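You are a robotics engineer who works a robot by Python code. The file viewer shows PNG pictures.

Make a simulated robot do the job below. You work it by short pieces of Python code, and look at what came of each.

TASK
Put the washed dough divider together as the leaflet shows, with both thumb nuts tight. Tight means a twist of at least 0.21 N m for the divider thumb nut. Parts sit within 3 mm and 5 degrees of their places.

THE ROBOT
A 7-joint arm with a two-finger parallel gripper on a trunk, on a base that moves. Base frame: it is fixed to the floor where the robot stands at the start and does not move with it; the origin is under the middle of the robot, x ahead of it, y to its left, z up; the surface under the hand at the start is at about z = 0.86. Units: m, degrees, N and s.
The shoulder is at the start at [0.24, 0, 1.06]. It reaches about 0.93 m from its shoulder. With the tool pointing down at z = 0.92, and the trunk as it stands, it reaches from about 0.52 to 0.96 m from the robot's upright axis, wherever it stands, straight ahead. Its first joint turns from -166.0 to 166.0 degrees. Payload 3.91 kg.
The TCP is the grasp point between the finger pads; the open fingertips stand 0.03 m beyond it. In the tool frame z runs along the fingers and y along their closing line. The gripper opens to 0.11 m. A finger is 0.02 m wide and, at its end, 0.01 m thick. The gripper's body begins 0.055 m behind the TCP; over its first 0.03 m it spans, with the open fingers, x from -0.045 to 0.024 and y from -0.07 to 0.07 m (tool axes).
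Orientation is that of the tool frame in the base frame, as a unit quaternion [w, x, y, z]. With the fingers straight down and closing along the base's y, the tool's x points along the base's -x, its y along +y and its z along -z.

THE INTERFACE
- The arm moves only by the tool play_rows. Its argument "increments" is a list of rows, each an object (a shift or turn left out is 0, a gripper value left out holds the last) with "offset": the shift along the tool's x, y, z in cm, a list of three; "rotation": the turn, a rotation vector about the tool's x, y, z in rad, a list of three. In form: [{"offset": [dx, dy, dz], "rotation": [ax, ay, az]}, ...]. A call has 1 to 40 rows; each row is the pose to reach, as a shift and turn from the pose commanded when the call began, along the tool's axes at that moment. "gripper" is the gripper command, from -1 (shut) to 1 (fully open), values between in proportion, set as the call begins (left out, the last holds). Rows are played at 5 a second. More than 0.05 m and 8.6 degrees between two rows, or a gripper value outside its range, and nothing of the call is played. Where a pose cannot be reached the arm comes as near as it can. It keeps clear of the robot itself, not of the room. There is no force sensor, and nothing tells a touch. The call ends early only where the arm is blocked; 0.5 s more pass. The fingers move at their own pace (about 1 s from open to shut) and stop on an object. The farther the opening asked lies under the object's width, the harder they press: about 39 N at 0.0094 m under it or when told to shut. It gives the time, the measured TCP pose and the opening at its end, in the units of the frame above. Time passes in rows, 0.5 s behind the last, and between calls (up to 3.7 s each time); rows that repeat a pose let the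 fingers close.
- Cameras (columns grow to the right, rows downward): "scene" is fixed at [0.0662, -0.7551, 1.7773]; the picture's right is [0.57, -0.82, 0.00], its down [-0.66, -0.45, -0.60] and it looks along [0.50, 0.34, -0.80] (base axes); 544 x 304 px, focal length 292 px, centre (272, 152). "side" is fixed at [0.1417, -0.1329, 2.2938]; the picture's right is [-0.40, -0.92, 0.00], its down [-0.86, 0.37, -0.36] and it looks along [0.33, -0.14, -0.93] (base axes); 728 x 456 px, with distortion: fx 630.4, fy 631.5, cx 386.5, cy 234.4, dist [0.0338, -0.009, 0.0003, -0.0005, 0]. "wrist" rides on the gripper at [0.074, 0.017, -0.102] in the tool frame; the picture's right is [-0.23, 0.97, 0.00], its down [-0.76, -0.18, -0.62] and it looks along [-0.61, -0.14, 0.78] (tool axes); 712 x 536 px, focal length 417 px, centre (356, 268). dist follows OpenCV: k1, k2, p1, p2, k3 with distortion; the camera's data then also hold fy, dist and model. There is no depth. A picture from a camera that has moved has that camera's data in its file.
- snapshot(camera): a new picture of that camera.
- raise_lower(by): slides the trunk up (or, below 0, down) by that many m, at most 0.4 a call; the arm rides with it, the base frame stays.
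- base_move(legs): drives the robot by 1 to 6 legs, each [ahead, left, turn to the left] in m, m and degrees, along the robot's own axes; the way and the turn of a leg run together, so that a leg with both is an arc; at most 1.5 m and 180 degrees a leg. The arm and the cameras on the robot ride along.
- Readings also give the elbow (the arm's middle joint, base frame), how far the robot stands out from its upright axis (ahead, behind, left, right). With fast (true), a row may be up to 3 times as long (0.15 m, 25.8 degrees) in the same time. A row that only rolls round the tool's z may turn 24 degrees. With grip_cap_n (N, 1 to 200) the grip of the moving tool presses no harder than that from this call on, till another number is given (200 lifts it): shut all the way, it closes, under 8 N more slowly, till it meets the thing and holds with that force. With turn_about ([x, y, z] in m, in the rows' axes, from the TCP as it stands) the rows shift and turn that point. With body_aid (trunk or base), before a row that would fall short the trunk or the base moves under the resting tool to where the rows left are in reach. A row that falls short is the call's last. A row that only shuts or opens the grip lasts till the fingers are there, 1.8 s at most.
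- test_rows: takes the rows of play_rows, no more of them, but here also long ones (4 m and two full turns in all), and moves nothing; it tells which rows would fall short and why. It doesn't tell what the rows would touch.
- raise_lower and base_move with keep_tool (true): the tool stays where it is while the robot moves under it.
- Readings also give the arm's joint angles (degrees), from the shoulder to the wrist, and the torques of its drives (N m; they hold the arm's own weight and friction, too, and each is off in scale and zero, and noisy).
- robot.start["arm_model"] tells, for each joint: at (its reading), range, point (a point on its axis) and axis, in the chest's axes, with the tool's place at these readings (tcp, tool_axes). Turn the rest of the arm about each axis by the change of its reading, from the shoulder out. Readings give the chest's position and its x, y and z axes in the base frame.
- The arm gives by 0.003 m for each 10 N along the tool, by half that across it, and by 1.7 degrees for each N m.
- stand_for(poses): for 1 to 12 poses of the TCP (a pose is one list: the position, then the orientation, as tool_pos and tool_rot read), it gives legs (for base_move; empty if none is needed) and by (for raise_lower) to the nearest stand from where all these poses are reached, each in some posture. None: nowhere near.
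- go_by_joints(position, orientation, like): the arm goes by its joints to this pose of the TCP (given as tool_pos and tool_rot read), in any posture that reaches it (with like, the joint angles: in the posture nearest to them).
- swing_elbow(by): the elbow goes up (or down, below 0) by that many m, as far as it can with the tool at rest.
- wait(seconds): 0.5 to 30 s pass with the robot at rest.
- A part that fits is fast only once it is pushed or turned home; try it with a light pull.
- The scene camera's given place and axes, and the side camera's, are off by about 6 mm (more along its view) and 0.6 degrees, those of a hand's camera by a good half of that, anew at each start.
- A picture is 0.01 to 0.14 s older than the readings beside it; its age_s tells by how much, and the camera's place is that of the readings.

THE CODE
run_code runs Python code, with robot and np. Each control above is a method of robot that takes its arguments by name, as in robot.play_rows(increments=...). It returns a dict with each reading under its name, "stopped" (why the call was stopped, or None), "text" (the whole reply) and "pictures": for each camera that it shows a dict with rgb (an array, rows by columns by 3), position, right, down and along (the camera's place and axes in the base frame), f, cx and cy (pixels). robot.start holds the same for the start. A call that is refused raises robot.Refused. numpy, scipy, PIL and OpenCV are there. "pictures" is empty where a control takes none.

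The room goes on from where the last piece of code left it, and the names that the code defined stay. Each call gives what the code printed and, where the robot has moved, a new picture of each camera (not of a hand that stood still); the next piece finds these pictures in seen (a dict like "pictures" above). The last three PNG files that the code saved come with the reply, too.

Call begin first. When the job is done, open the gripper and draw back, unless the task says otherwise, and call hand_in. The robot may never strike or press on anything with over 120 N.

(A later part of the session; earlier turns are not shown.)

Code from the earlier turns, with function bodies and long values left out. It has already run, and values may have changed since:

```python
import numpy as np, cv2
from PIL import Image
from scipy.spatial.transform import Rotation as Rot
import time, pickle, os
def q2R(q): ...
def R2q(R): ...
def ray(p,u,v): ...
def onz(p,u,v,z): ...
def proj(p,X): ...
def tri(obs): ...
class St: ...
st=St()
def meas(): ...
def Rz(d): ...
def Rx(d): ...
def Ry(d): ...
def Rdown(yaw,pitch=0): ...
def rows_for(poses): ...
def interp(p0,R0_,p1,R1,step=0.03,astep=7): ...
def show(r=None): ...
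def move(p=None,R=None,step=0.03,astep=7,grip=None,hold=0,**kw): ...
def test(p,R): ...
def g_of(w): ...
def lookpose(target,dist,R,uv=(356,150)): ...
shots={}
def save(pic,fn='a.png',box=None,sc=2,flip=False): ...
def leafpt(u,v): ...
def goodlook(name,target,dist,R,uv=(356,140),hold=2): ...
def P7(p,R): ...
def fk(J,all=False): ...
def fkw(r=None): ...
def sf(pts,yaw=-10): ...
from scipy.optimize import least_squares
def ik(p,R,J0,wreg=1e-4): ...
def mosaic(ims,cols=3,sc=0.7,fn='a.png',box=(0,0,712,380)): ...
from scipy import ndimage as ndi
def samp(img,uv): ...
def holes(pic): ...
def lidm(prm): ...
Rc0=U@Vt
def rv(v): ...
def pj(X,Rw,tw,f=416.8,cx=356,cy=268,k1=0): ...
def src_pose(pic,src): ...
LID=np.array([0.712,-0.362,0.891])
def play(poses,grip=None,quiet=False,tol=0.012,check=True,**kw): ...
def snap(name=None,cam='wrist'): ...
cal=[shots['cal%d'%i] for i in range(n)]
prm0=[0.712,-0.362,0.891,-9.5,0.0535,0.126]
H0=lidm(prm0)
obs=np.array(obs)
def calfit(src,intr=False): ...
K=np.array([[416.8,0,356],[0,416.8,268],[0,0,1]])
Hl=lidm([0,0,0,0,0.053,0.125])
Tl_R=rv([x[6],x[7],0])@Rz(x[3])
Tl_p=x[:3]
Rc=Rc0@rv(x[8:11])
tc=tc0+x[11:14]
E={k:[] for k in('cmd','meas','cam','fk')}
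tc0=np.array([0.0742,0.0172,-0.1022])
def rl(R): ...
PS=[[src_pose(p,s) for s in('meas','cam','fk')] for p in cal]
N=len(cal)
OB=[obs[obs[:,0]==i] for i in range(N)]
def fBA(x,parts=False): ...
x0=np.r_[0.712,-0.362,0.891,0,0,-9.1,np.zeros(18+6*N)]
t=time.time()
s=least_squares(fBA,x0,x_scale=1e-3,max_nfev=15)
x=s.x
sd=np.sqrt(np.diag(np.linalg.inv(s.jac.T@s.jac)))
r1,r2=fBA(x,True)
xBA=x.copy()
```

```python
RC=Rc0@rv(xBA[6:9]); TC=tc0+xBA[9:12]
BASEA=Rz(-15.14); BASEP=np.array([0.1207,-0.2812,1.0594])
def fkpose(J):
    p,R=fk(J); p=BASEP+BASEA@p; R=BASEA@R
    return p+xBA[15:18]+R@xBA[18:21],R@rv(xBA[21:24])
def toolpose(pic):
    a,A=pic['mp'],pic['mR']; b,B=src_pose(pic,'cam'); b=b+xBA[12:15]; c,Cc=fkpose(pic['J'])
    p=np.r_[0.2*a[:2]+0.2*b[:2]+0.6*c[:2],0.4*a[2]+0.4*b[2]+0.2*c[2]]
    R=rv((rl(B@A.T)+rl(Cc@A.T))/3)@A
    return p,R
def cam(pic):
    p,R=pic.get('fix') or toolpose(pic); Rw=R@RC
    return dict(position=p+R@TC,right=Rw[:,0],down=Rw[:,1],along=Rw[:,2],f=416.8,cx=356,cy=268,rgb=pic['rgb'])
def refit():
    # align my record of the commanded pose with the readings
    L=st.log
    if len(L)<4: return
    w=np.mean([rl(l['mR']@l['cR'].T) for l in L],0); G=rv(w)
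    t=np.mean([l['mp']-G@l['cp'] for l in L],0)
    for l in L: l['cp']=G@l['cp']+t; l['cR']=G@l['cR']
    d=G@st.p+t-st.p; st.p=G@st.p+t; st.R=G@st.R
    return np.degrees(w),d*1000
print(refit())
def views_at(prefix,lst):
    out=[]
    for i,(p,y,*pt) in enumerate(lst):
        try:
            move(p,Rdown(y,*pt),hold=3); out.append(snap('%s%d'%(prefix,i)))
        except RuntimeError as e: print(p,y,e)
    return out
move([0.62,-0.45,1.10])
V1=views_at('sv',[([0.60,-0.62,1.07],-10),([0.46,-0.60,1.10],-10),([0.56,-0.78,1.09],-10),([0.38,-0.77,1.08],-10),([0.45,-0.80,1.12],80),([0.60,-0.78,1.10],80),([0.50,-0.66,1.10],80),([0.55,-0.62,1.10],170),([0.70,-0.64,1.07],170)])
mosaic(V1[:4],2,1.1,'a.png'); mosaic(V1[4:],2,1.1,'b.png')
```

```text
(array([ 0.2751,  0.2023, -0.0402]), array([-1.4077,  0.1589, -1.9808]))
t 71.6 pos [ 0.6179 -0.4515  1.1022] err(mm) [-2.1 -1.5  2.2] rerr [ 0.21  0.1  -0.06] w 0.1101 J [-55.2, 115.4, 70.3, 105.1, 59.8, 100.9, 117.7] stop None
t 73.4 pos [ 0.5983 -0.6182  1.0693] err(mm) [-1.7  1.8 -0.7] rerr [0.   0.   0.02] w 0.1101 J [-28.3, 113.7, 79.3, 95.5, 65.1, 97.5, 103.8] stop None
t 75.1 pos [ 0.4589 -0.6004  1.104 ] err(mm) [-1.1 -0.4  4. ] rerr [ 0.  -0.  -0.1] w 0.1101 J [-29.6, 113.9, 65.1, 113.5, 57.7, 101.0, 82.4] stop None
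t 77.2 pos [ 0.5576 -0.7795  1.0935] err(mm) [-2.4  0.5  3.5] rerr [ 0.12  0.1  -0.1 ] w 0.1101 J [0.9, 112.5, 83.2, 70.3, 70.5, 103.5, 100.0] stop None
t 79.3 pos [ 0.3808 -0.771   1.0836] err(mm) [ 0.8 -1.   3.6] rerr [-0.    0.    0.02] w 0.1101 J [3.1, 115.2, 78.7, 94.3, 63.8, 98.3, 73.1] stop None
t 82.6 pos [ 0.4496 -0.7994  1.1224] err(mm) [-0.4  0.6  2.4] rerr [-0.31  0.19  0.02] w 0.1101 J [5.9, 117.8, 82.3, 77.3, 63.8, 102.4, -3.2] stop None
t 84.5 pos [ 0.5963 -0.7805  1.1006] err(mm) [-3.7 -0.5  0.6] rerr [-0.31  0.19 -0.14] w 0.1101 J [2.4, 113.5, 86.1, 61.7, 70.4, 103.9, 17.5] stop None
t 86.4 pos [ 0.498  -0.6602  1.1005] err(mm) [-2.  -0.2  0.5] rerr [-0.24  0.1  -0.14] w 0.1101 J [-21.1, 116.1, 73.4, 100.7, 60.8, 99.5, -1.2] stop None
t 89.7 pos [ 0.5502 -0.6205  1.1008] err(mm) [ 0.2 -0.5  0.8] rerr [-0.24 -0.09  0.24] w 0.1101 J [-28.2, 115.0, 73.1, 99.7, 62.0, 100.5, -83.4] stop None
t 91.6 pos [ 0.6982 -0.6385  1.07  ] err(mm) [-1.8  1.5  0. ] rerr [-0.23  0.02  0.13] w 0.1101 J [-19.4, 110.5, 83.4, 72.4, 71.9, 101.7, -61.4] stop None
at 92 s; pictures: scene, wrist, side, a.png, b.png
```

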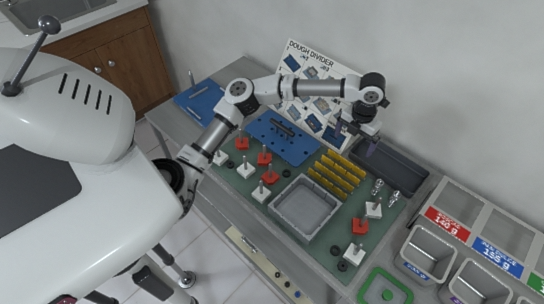

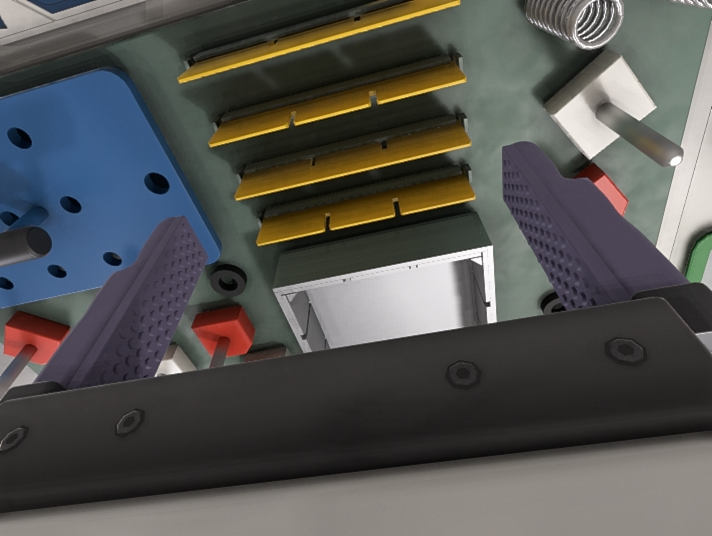

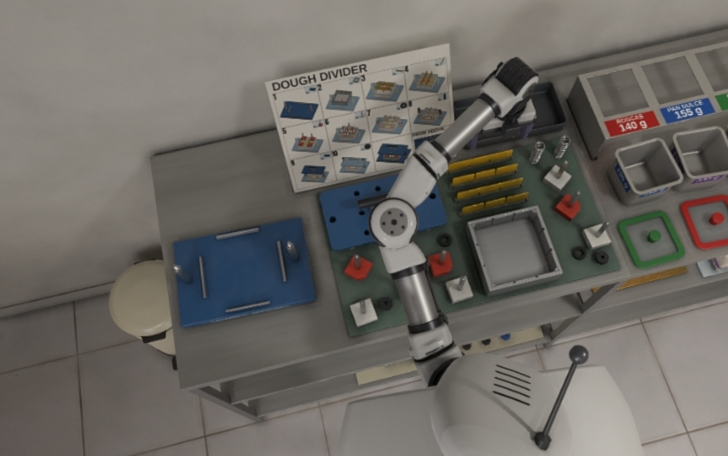

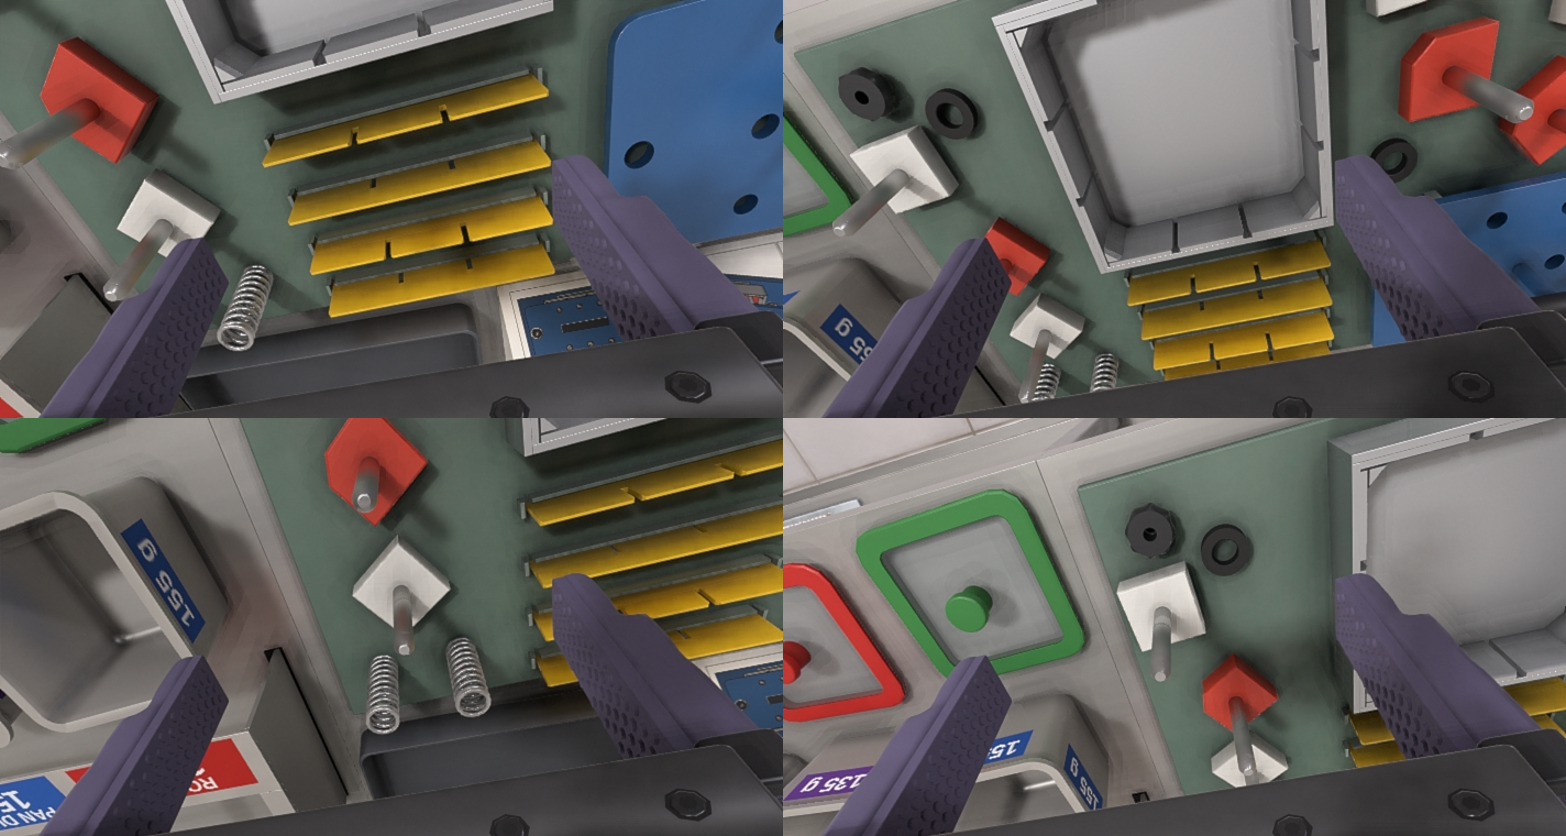

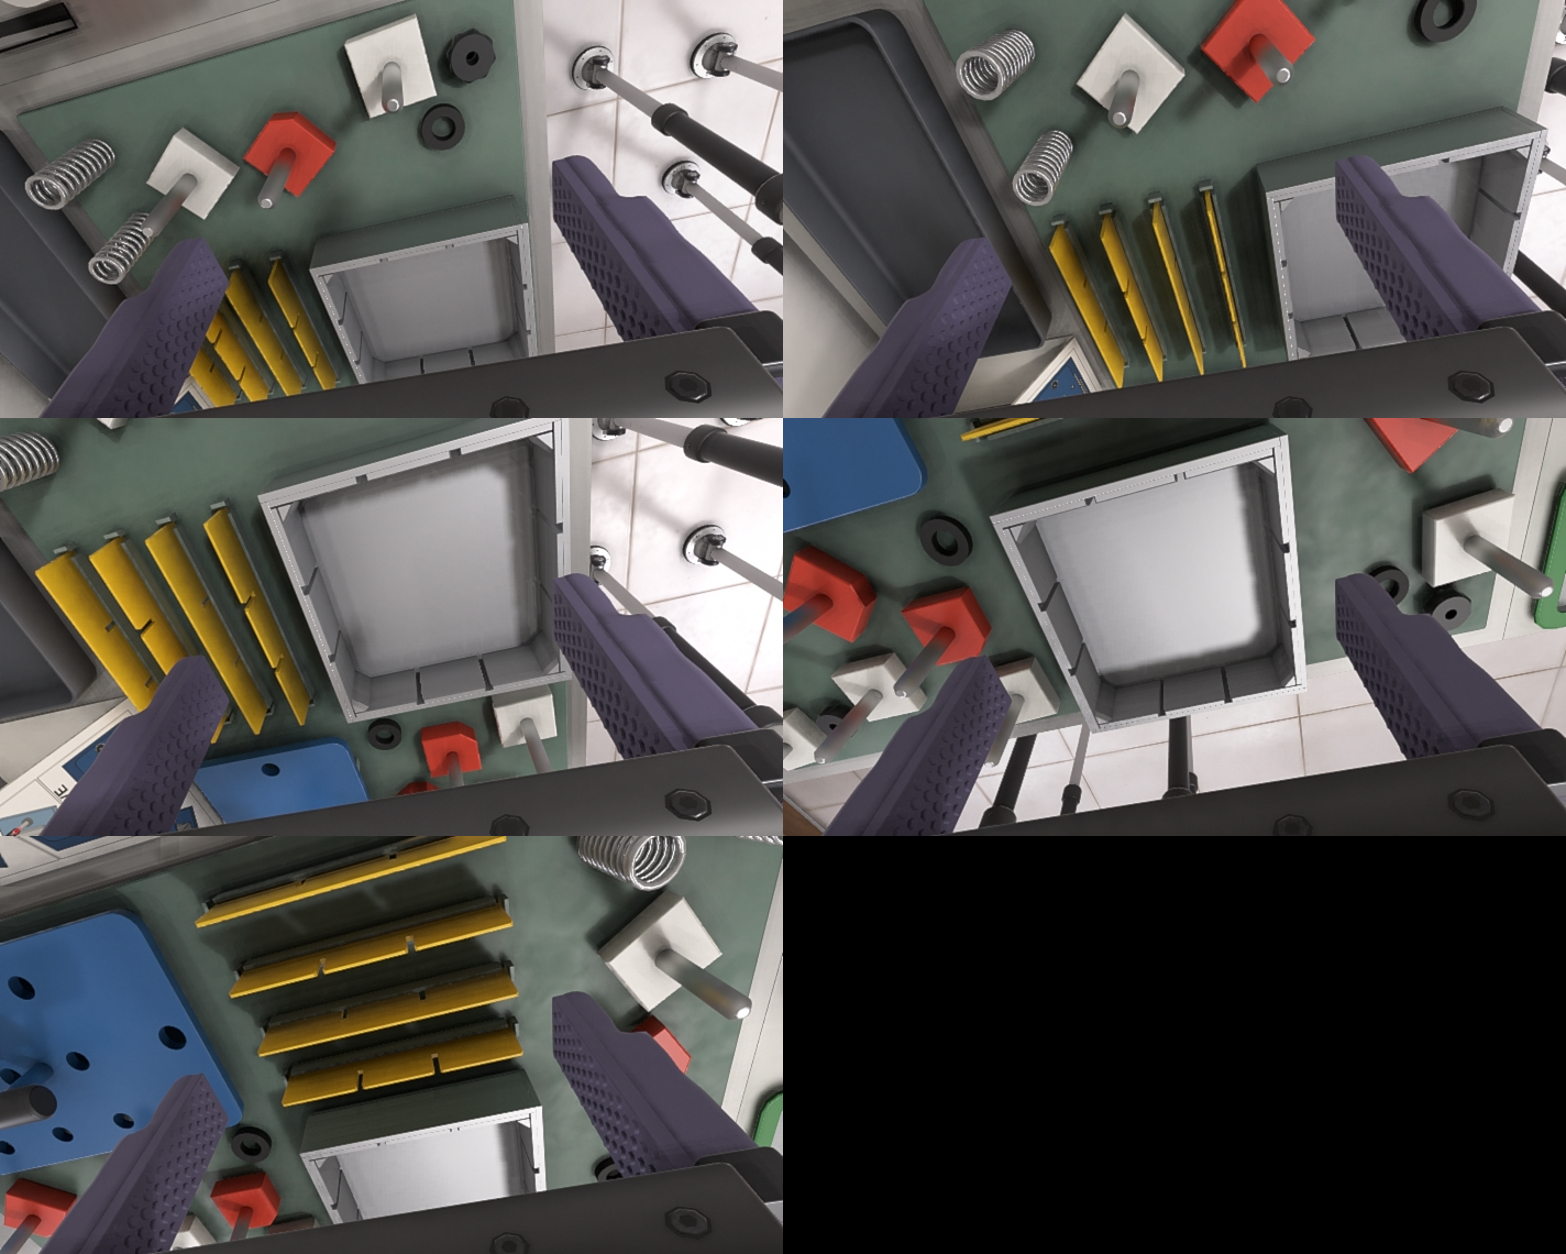

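```python
move([0.66,-0.45,1.13],Rdown(170))
V2=views_at('sb',[([0.56,-0.36,1.10],170),([0.72,-0.10,1.13],170),([0.73,0.0,1.12],170),([0.72,0.06,1.12],215),([0.70,0.04,1.12],260),([0.68,-0.06,1.13],125),([0.69,-0.08,1.12],80),([0.64,-0.03,1.12],35)])
mosaic(V2[:4],2,1.1,'a.png'); mosaic(V2[4:],2,1.1,'b.png')
```

```text
t 93.5 pos [ 0.6604 -0.4504  1.1287] err(mm) [ 0.4 -0.4 -1.3] rerr [-0.23  0.02  0.02] w 0.1101 J [-50.1, 112.8, 68.8, 94.6, 64.3, 107.4, -58.0] stop None
t 95.1 pos [ 0.5594 -0.361   1.0999] err(mm) [-0.6 -1.  -0.1] rerr [-0.23  0.02  0.13] w 0.1101 J [-72.1, 109.0, 60.0, 119.4, 57.7, 104.5, -62.0] stop None
t 98.0 pos [ 0.7183 -0.1003  1.13  ] err(mm) [-1.7 -0.3  0. ] rerr [-0.22  0.13  0.13] w 0.1101 J [-78.8, 110.1, 71.8, 76.5, 73.3, 111.5, -9.4] stop None
t 99.5 pos [ 0.7298 -0.0015  1.1217] err(mm) [-0.2 -1.5  1.7] rerr [-0.22  0.13  0.13] w 0.1101 J [-78.9, 109.3, 75.3, 61.8, 78.9, 111.7, 7.2] stop None
t 101.9 pos [0.7194 0.0609 1.1186] err(mm) [-0.6  0.9 -1.4] rerr [-0.1   0.33 -0.09] w 0.1101 J [-79.7, 110.4, 79.3, 52.8, 79.4, 110.8, -27.2] stop None
t 103.9 pos [0.6984 0.0387 1.12  ] err(mm) [-1.6 -1.3  0. ] rerr [0.09 0.07 0.18] w 0.1101 J [-85.3, 111.9, 79.3, 63.3, 74.4, 108.9, -78.1] stop None
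t 108.6 pos [ 0.6784 -0.0592  1.1295] err(mm) [-1.6  0.8 -0.5] rerr [ 0.   -0.    0.08] w 0.1101 J [-87.1, 109.4, 70.0, 81.3, 72.5, 111.6, 38.9] stop None
t 110.7 pos [ 0.6888 -0.0795  1.1205] err(mm) [-1.2  0.5  0.5] rerr [0.01 0.16 0.1 ] w 0.1101 J [-85.7, 110.8, 72.6, 82.5, 70.6, 109.0, 81.4] stop None
t 112.8 pos [ 0.6392 -0.0298  1.1199] err(mm) [-0.8  0.2 -0.1] rerr [-0.18 -0.18  0.17] w 0.1101 J [-95.5, 109.9, 70.3, 87.0, 69.9, 109.4, 131.0] stop None
at 113 s; pictures: scene, wrist, side, a.png, b.png
```

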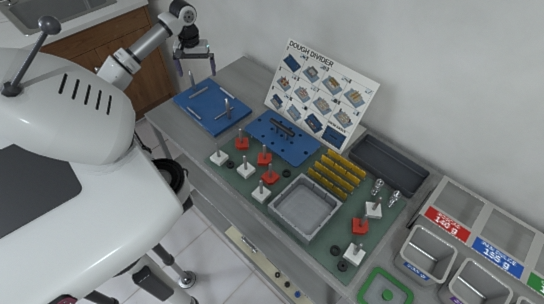

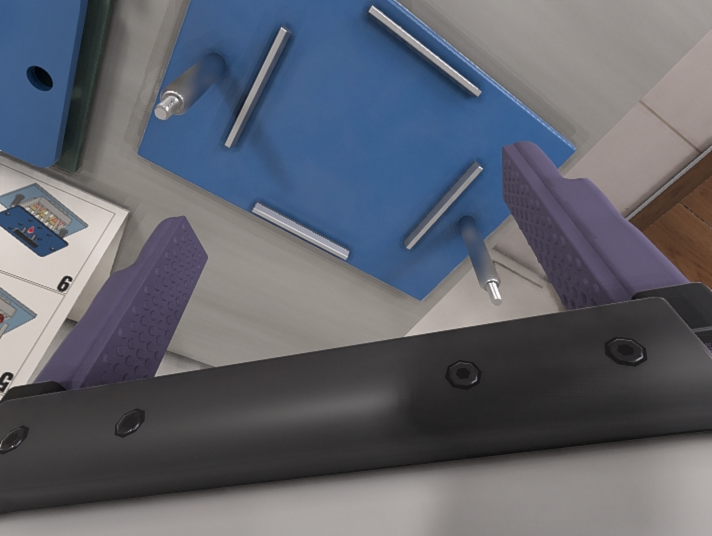

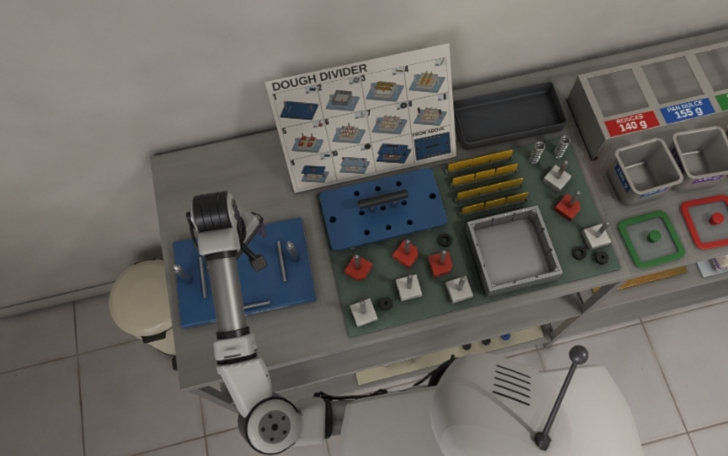

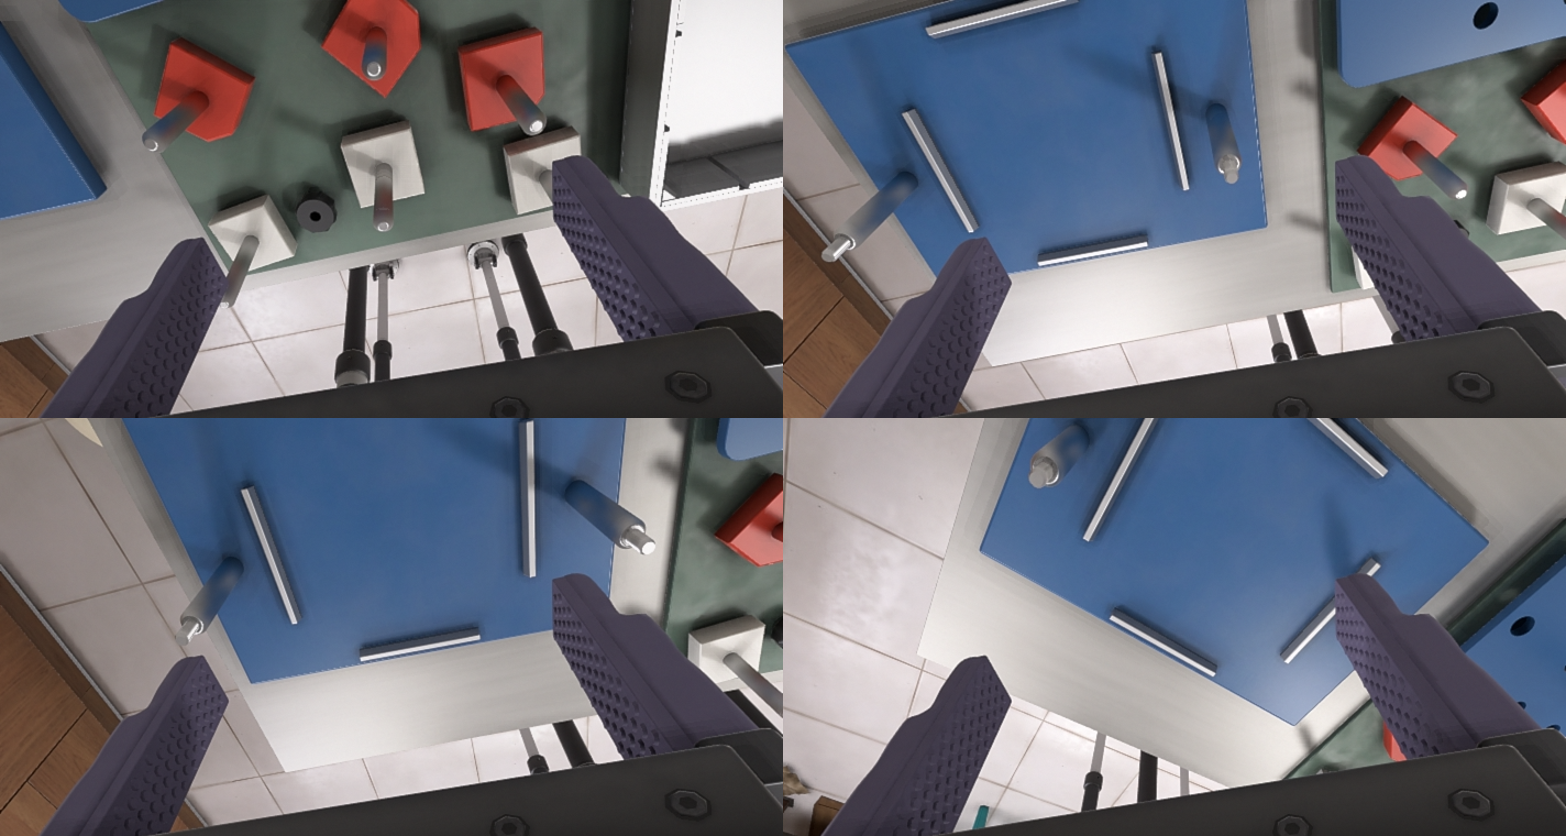

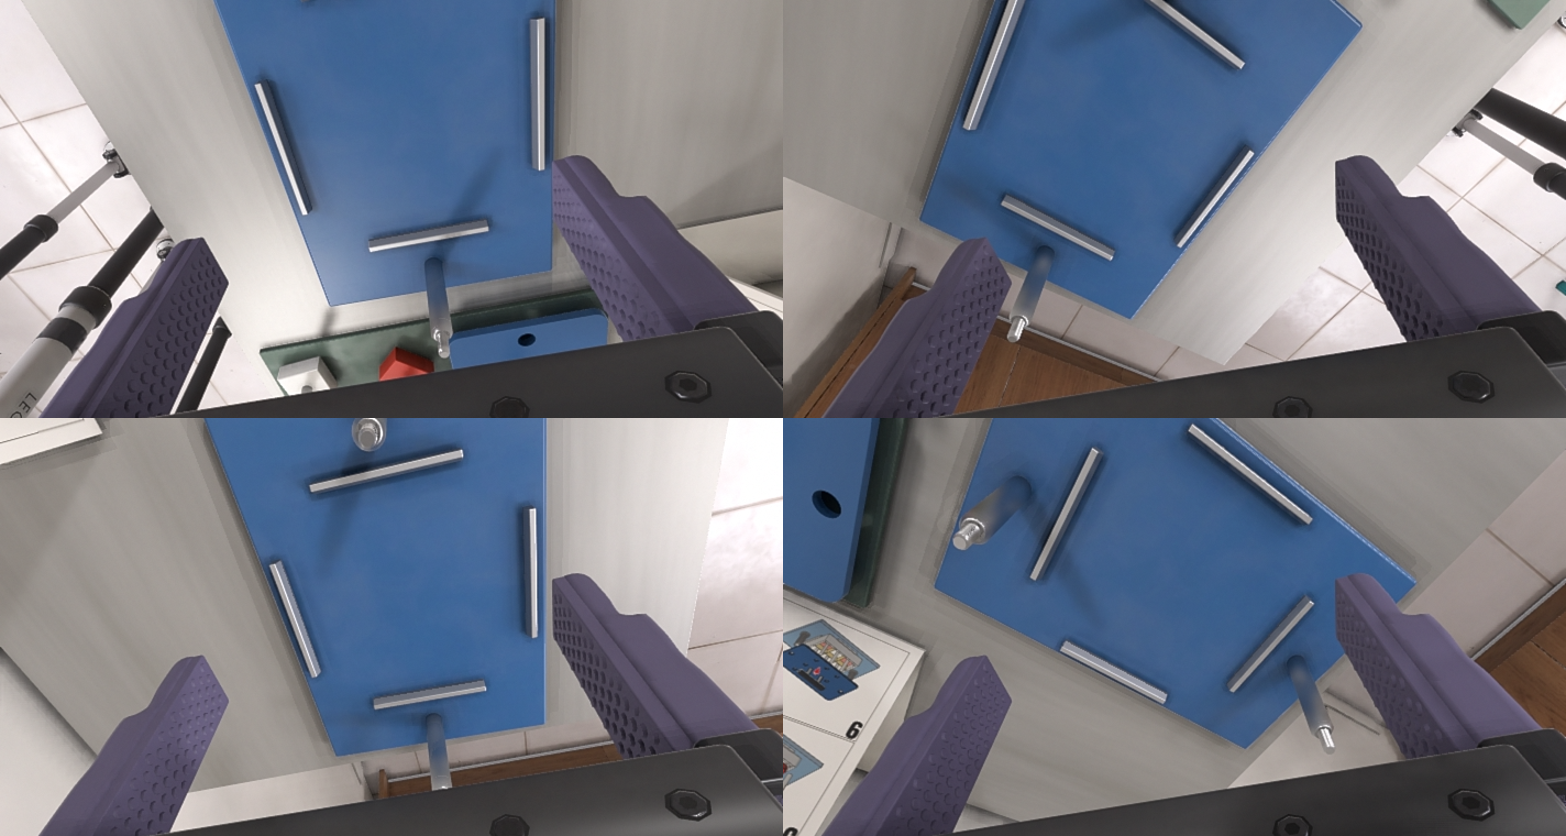

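```python
def T(*ob):
    X,e=tri([(cam(shots[n]),u,v) for n,u,v in ob]); return X,e
def mo(name,x,y,col,row,sc=1.1): return (name,(x-col*783)/sc,(y-row*418)/sc)
print('plate near-right',T(mo('sb1',1266,226,1,0),mo('sb3',1296,724,1,1),mo('sb4',331,304,0,0),mo('sb5',1361,25,1,0)))
print('plate near-left',T(mo('sb2',252,683,0,1),mo('sb3',980,550,1,1),mo('sb5',1134,317,1,0),mo('sb6',544,724,0,1),mo('sb7',1416,581,1,1)))
print('plate far-left',T(mo('sb1',787,47,1,0),mo('sb5',920,219,1,0),mo('sb6',335,755,0,1),mo('sb7',1246,747,1,1)))
print('plate far-right',T(mo('sb3',1488,542,1,1),mo('sb4',552,270,0,0),mo('sb7',935,588,1,1)))
print('postR top',T(mo('sb1',1231,175,1,0),mo('sb2',648,547,0,1),mo('sb4',444,353,0,0),mo('sb6',367,437,0,1),mo('sb7',962,540,1,1)))
print('postL top',T(mo('sb1',829,255,1,0),mo('sb2',183,638,0,1),mo('sb3',1039,478,1,1),mo('sb5',1014,336,1,0),mo('sb7',1330,749,1,1)))
print('pan far-right',T(mo('sv0',217,102,0,0),mo('sv1',1102,272,1,0),mo('sv6',258,496,0,1),mo('sv7',1286,434,1,1),mo('sv4',311,267,0,0)))
print('pan far-left',T(mo('sv0',552,10,0,0),mo('sv1',1333,224,1,0),mo('sv6',350,722,0,1),mo('sv7',990,516,1,1)))
print('pan near-right',T(mo('sv1',992,18,1,0),mo('sv7',1306,690,1,1),mo('sv4',527,223,0,0),mo('sv3',1353,454,1,1)))
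print('mat corner',T(mo('sv1',795,50,1,0),mo('sv3',1079,487,1,1)))
print('table corner',T(mo('sb1',988,367,1,0),mo('sb2',286,771,0,1),mo('sb3',917,653,1,1),mo('sb5',1229,364,1,0)))
def ortho(pic,c,yaw,z,half=(0.12,0.12),ppm=4,grid=0.01,c_=None):
    # picture: up = local +x, left = local +y
    cm=c_ or cam(pic); h,w=int(2*half[0]*1000*ppm),int(2*half[1]*1000*ppm)
    yy,xx=np.mgrid[0:h,0:w]; L=np.stack([half[0]-(yy+.5)/ppm/1000,half[1]-(xx+.5)/ppm/1000,0*xx],-1).reshape(-1,3)
    X=L@Rz(yaw).T+[c[0],c[1],z]; uv=proj(cm,X).reshape(h,w,2).astype(np.float32)
    im=cv2.remap(pic['rgb'],uv[...,0],uv[...,1],cv2.INTER_CUBIC)
    if grid:
        ov=im.copy()
        for k in range(-int(half[0]/grid),int(half[0]/grid)+1):
            y=int(round((half[0]-k*grid)*1000*ppm)); cv2.line(ov,(0,y),(w,y),(0,255,255) if k else (255,0,255),1); cv2.putText(im,'%d'%round(k*grid*1000),(2,y-2),0,0.35,(255,255,0),1); cv2.putText(ov,'%d'%round(k*grid*1000),(2,y-2),0,0.35,(255,255,0),1)
        for k in range(-int(half[1]/grid),int(half[1]/grid)+1):
            x=int(round((half[1]-k*grid)*1000*ppm)); cv2.line(ov,(x,0),(x,h),(0,255,255) if k else (255,0,255),1); cv2.putText(im,'%d'%round(k*grid*1000),(x+2,10),0,0.35,(255,255,0),1); cv2.putText(ov,'%d'%round(k*grid*1000),(x+2,10),0,0.35,(255,255,0),1)
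        im=cv2.addWeighted(im,0.75,ov,0.25,0)
    return im
def tile(ims,cols,fn='a.png'):
    h=max(i.shape[0] for i in ims); w=max(i.shape[1] for i in ims); rows=(len(ims)+cols-1)//cols
    M=np.zeros((h*rows,w*cols,3),np.uint8)
    for k,i in enumerate(ims): M[(k//cols)*h:(k//cols)*h+i.shape[0],(k%cols)*w:(k%cols)*w+i.shape[1]]=i
    Image.fromarray(M).save(fn)
```

```text
plate near-right (array([ 0.5692, -0.1308,  0.8823]), [[-0.0, -0.8], [-1.0, 0.2], [0.1, 0.8], [-0.4, -0.2]])
plate near-left (array([0.6276, 0.1709, 0.8822]), [[-0.1, 0.1], [0.3, 1.0], [-2.4, 1.2], [0.6, -1.9], [-0.1, -0.5]])
plate far-left (array([0.8311, 0.1298, 0.8828]), [[-2.4, -0.7], [0.1, 0.1], [1.2, -0.3], [-1.1, -0.2]])
plate far-right (array([ 0.7718, -0.1693,  0.8846]), [[1.3, 0.3], [-0.6, -0.7], [0.1, 0.2]])
postR top (array([ 0.6755, -0.1227,  0.9933]), [[0.4, 1.2], [-1.1, -0.5], [-0.0, -0.6], [0.1, 0.2], [-1.8, 0.1]])
postL top (array([0.7242, 0.1223, 0.9932]), [[-0.7, 0.5], [-0.7, 0.5], [-0.1, 0.3], [-0.8, 0.4], [-1.3, -1.6]])
pan far-right (array([ 0.5599, -0.6968,  0.9166]), [[-1.1, -0.7], [0.5, -0.9], [0.3, -0.1], [0.0, 0.7], [-1.8, 0.5]])
pan far-left (array([ 0.5873, -0.526 ,  0.9178]), [[0.2, -1.5], [0.0, -0.7], [-1.7, 0.4], [0.4, 0.6]])
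pan near-right (array([ 0.3888, -0.669 ,  0.918 ]), [[1.3, -0.7], [0.5, 1.1], [-0.8, -0.5], [-0.3, 0.8]])
mat corner (array([ 0.3526, -0.818 ,  0.868 ]), [[0.2, 0.9], [-0.0, -0.9]])
table corner (array([0.4959, 0.2208, 0.8564]), [[4.3, -0.6], [-0.5, 0.9], [-1.7, 1.1], [-3.7, 0.1]])
at 113 s; pictures: none, as the robot has not moved
```

```python
PAN0=np.array([0.488,-0.5975]); 
tile([ortho(shots[n],PAN0,-9.2,0.9177,(0.1,0.1),4) for n in('sv6','sv7','sv1','sv4')],2,'a.png')
B0=np.array([0.700,0.0])
tile([ortho(shots[n],B0,-11.2,0.8885,(0.11,0.14),3) for n in('sb1','sb4','sb6','sb7')],2,'b.png')
```

```text
at 113 s; pictures: a.png, b.png
```

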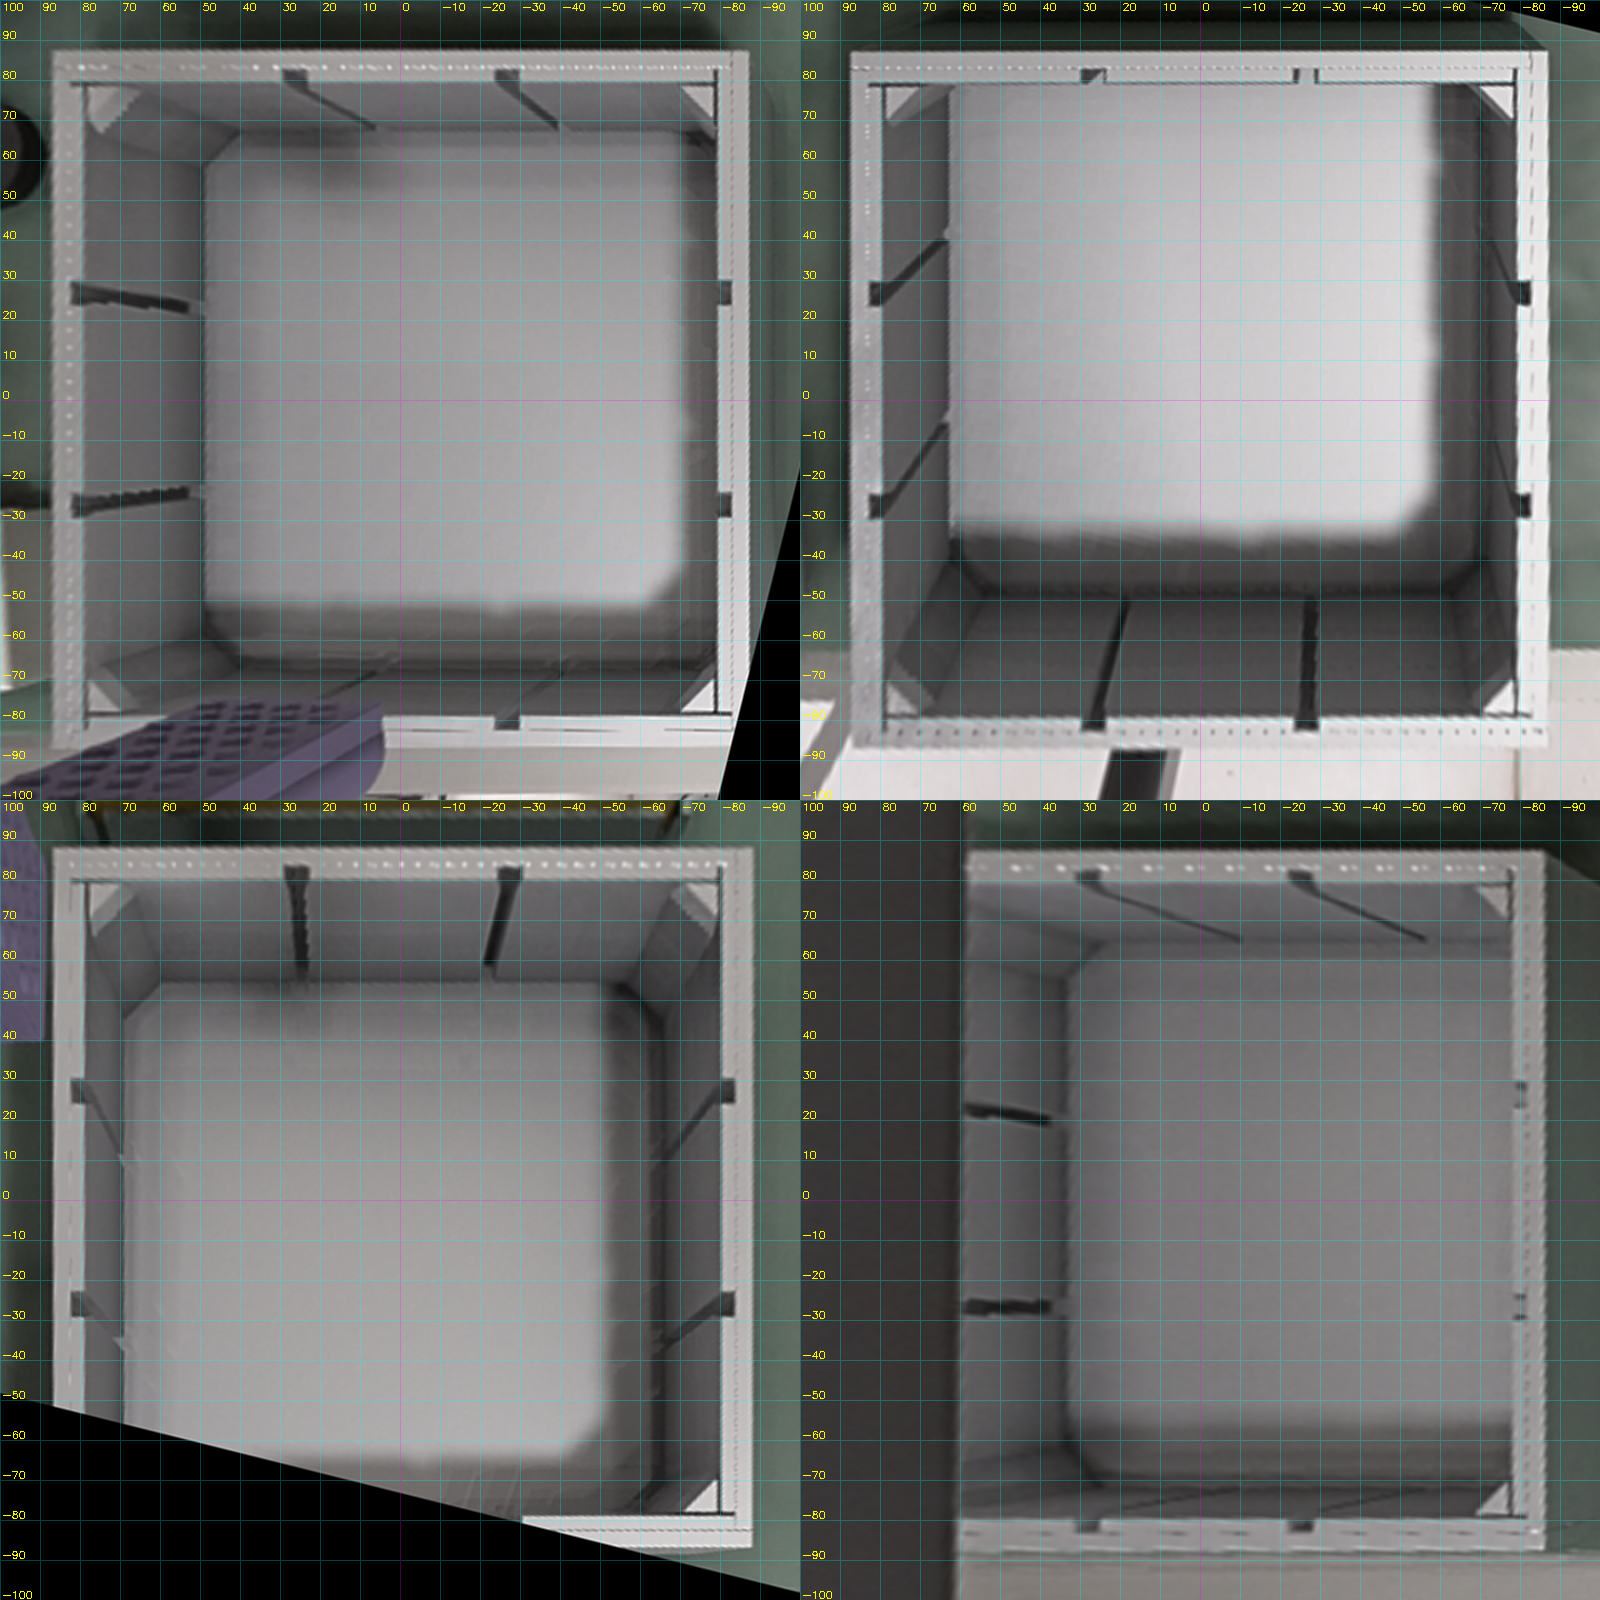

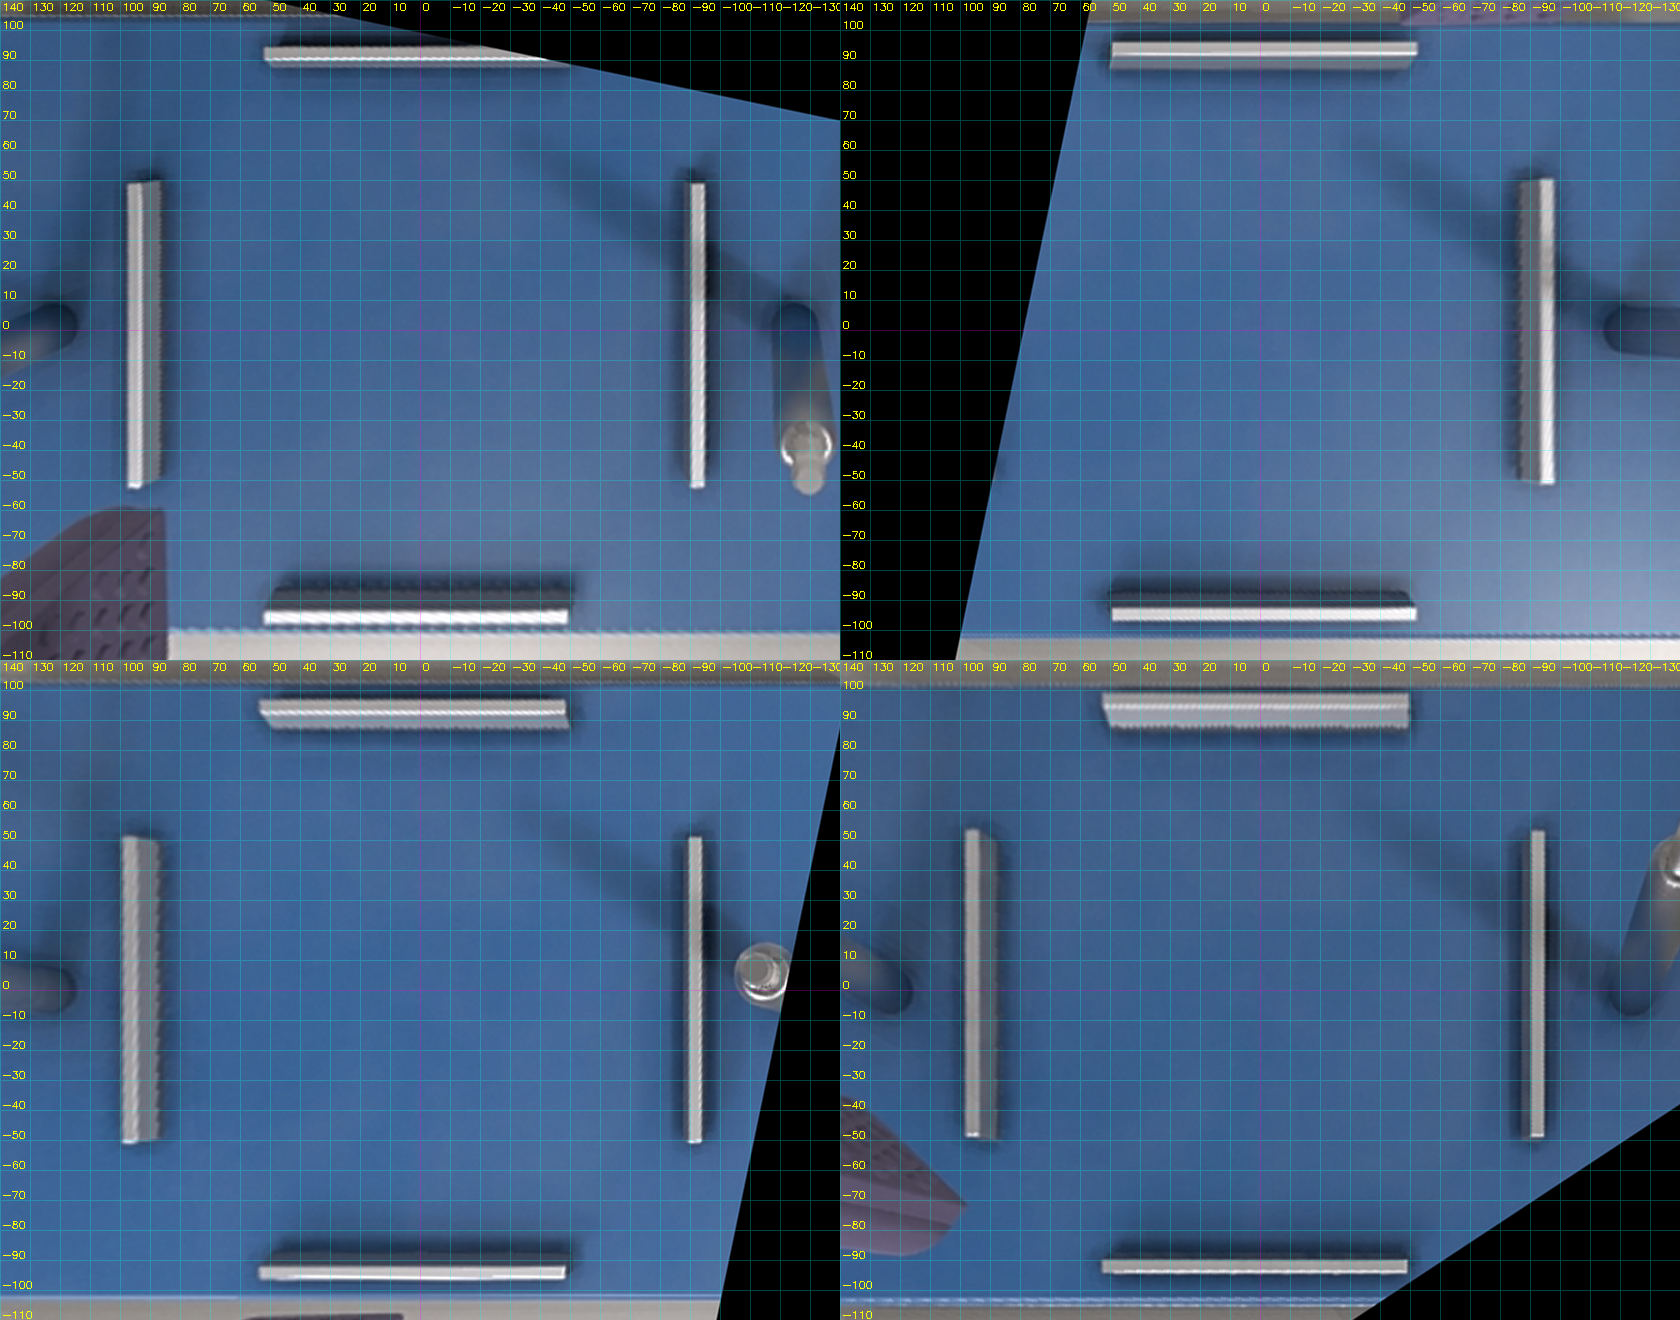

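```python
def gmask(pic):
    if 'gm' in pic: return pic['gm']
    im=cv2.GaussianBlur(pic['rgb'],(0,0),1.2).astype(int); R_,G_,B_=im[...,0],im[...,1],im[...,2]
    m=((B_>G_+9)&(R_>G_+2)&(B_>R_+4)&(B_-G_>0.12*B_)).astype(np.uint8)
    m=cv2.morphologyEx(m,cv2.MORPH_OPEN,np.ones((3,3),np.uint8)); m=cv2.morphologyEx(m,cv2.MORPH_CLOSE,np.ones((9,9),np.uint8))
    cv2.fillPoly(m,[np.array([[0,392],[25,380],[60,378],[160,368],[500,318],[640,288],[700,280],[712,284],[712,536],[0,536]])],1)
    m=cv2.dilate(m,np.ones((9,9),np.uint8)); m[:3]=1; m[:,:3]=1; m[:,-3:]=1
    pic['gm']=m; return m
def seg(a,b,n=None,trim=0.06):
    a=np.array(a,float);b=np.array(b,float); n=n or 12
    t=np.linspace(trim,1-trim,n)[:,None]; return np.hstack([a+(b-a)*t,np.tile((b-a)/np.linalg.norm(b-a),(n,1))])
def circ(c,r,n=24,a0=0,a1=360):
    t=np.radians(np.linspace(a0,a1,n,endpoint=False)); return np.stack([c[0]+r*np.cos(t),c[1]+r*np.sin(t),c[2]+0*t,-np.sin(t),np.cos(t),0*t],1)
def poly(P,n=12,trim=0.06): return np.vstack([seg(P[i],P[(i+1)%len(P)],n,trim) for i in range(len(P))])
def rect(hx,hy,z,n=12,c=(0,0),trim=0.06): return poly([(c[0]+hx,c[1]+hy,z),(c[0]-hx,c[1]+hy,z),(c[0]-hx,c[1]-hy,z),(c[0]+hx,c[1]-hy,z)],n,trim)
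def xf(E,R,t): return np.hstack([E[:,:3]@R.T+t,E[:,3:]@R.T])
def cylsil(c,ax,r,s0,s1,campos,n=8):
    c=np.array(c,float); ax=np.array(ax,float); v=campos-c; v=v-ax*(v@ax); d=np.linalg.norm(v); v/=d; w=np.cross(ax,v); k=r/d
    return np.vstack([seg(c+ax*s0+r*(k*v+sg*np.sqrt(1-k*k)*w),c+ax*s1+r*(k*v+sg*np.sqrt(1-k*k)*w),n) for sg in(1,-1)])
def findedges(pic,cm,E,win,thr=5,chan=None):
    uv=proj(cm,E[:,:3]); t=proj(cm,E[:,:3]+E[:,3:]*1e-4)-uv; t/=np.linalg.norm(t,axis=1)[:,None]+1e-12; n=np.stack([-t[:,1],t[:,0]],1)
    ok=(uv[:,0]>4)&(uv[:,0]<707)&(uv[:,1]>4)&(uv[:,1]<530)&((E[:,:3]-cm['position'])@cm['along']>0.02)
    m=gmask(pic); iu=np.clip(uv.round().astype(int),0,[711,535]); ok&=m[iu[:,1],iu[:,0]]==0
    s=np.arange(-win-1,win+1.01,0.25)
    im=pic['rgb'].astype(np.float32)
    ch=[im[...,k] for k in range(3)] if chan is None else [chan(im)]
    g=0
    for c in ch:
        pr=sum(samp(c,uv[:,None]+n[:,None]*s[None,:,None]+t[:,None]*k) for k in(-1.5,-0.5,0.5,1.5))/4
        pr=ndi.gaussian_filter1d(pr,2.0,axis=1,order=1,mode='nearest')*4; g=g+pr**2
    g=np.sqrt(g/len(ch)); gw=g*np.exp(-0.5*(s/(win*1.0))**2); 
    pk=np.zeros_like(g,bool); pk[:,1:-1]=(g[:,1:-1]>=g[:,:-2])&(g[:,1:-1]>=g[:,2:]); pk[:,np.abs(s)>win]=False
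    k=np.argmax(gw*pk,1); i=np.arange(len(k)); ok&=pk[i,k]&(g[i,k]>thr); k=np.clip(k,1,len(s)-2)
    a,b,c=g[i,k-1],g[i,k],g[i,k+1]; d=s[k]+0.25*np.clip(0.5*(a-c)/(a-2*b+c-1e-9),-1,1)
    return uv+n*d[:,None],n,ok
def edgefit(model,x0,pics,wins=(5,3,2,1.5),prior=None,cams=None,chan=None,thr=5,verbose=True,fs=0.4):
    x=np.array(x0,float); cams=cams or [cam(p) for p in pics]
    for w in wins:
        M=[findedges(p,c,model(x,c['position']),w,thr,chan) for p,c in zip(pics,cams)]
        def f(x):
            r=[(((proj(c,model(x,c['position'])[:,:3])-q)*n).sum(1))[ok] for c,(q,n,ok) in zip(cams,M)]
            if prior is not None: r.append(np.atleast_1d(prior(x)))
            return np.concatenate(r)
        s=least_squares(f,x,loss='soft_l1' if w>2.5 else 'cauchy',f_scale=fs,x_scale='jac',max_nfev=30); x=s.x
    if verbose: print('n',len(s.fun),'med',np.round(np.median(np.abs(s.fun)),2),'x',x)
    return x
def overlay(pic,E,sc=2,box=None,cm=None,col=(255,0,255)):
    cm=cm or cam(pic); uv=proj(cm,E[:,:3])
    if box is None: box=(0,0,712,380)
    if box=='auto':
        box=(int(max(0,uv[:,0].min()-25)),int(max(0,uv[:,1].min()-25)),int(min(712,uv[:,0].max()+25)),int(min(536,uv[:,1].max()+25)))
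    im=cv2.resize(pic['rgb'][box[1]:box[3],box[0]:box[2]],None,fx=sc,fy=sc,interpolation=cv2.INTER_CUBIC)
    for u,v in uv:
        if abs(u)<2000 and abs(v)<2000: cv2.circle(im,(int(((u-box[0]+.5)*sc-.5)*16),int(((v-box[1]+.5)*sc-.5)*16)),18,col,-1,cv2.LINE_AA,4)
    return im
def panm(x,cp=None): return xf(np.vstack([rect(x[4],x[4],0,24)]),Rz(x[3]),x[:3])
panv=[shots[n] for n in('sv0','sv1','sv3','sv4','sv5','sv6','sv7','sv8')]
xp=edgefit(panm,[0.488,-0.5975,0.9177,-9.2,0.087],panv)
def basem(x,cp=None):
    a,b,h,L=x[4:8]; E=[]
    for k in range(4): E.append(xf(rect((b-a)/2,L,h,8,((a+b)/2,0))[np.r_[0:2,8:16,18:20,24:32]],Rz(90*k),0))
    E.append(rect(x[8],x[9],0,20))
    return xf(np.vstack(E),Rz(x[3]),x[:3])
basev=[shots['sb%d'%i] for i in range(1,8)]
xb=edgefit(basem,[0.7003,0.0012,0.8828,-11.2,0.0915,0.096,0.0105,0.05,0.1035,0.153],basev,wins=(3,2,1.5))
tile([overlay(p,basem(xb),1.2) for p in basev[:6]],2)
```

```text
n 452 med 0.3 x [ 0.4882 -0.5977  0.9186 -9.2338  0.087 ]
n 838 med 0.27 x [  0.6997   0.0002   0.8833 -11.2562   0.0906   0.0949   0.01     0.0501   0.1042   0.154 ]
at 113 s; pictures: a.png
```

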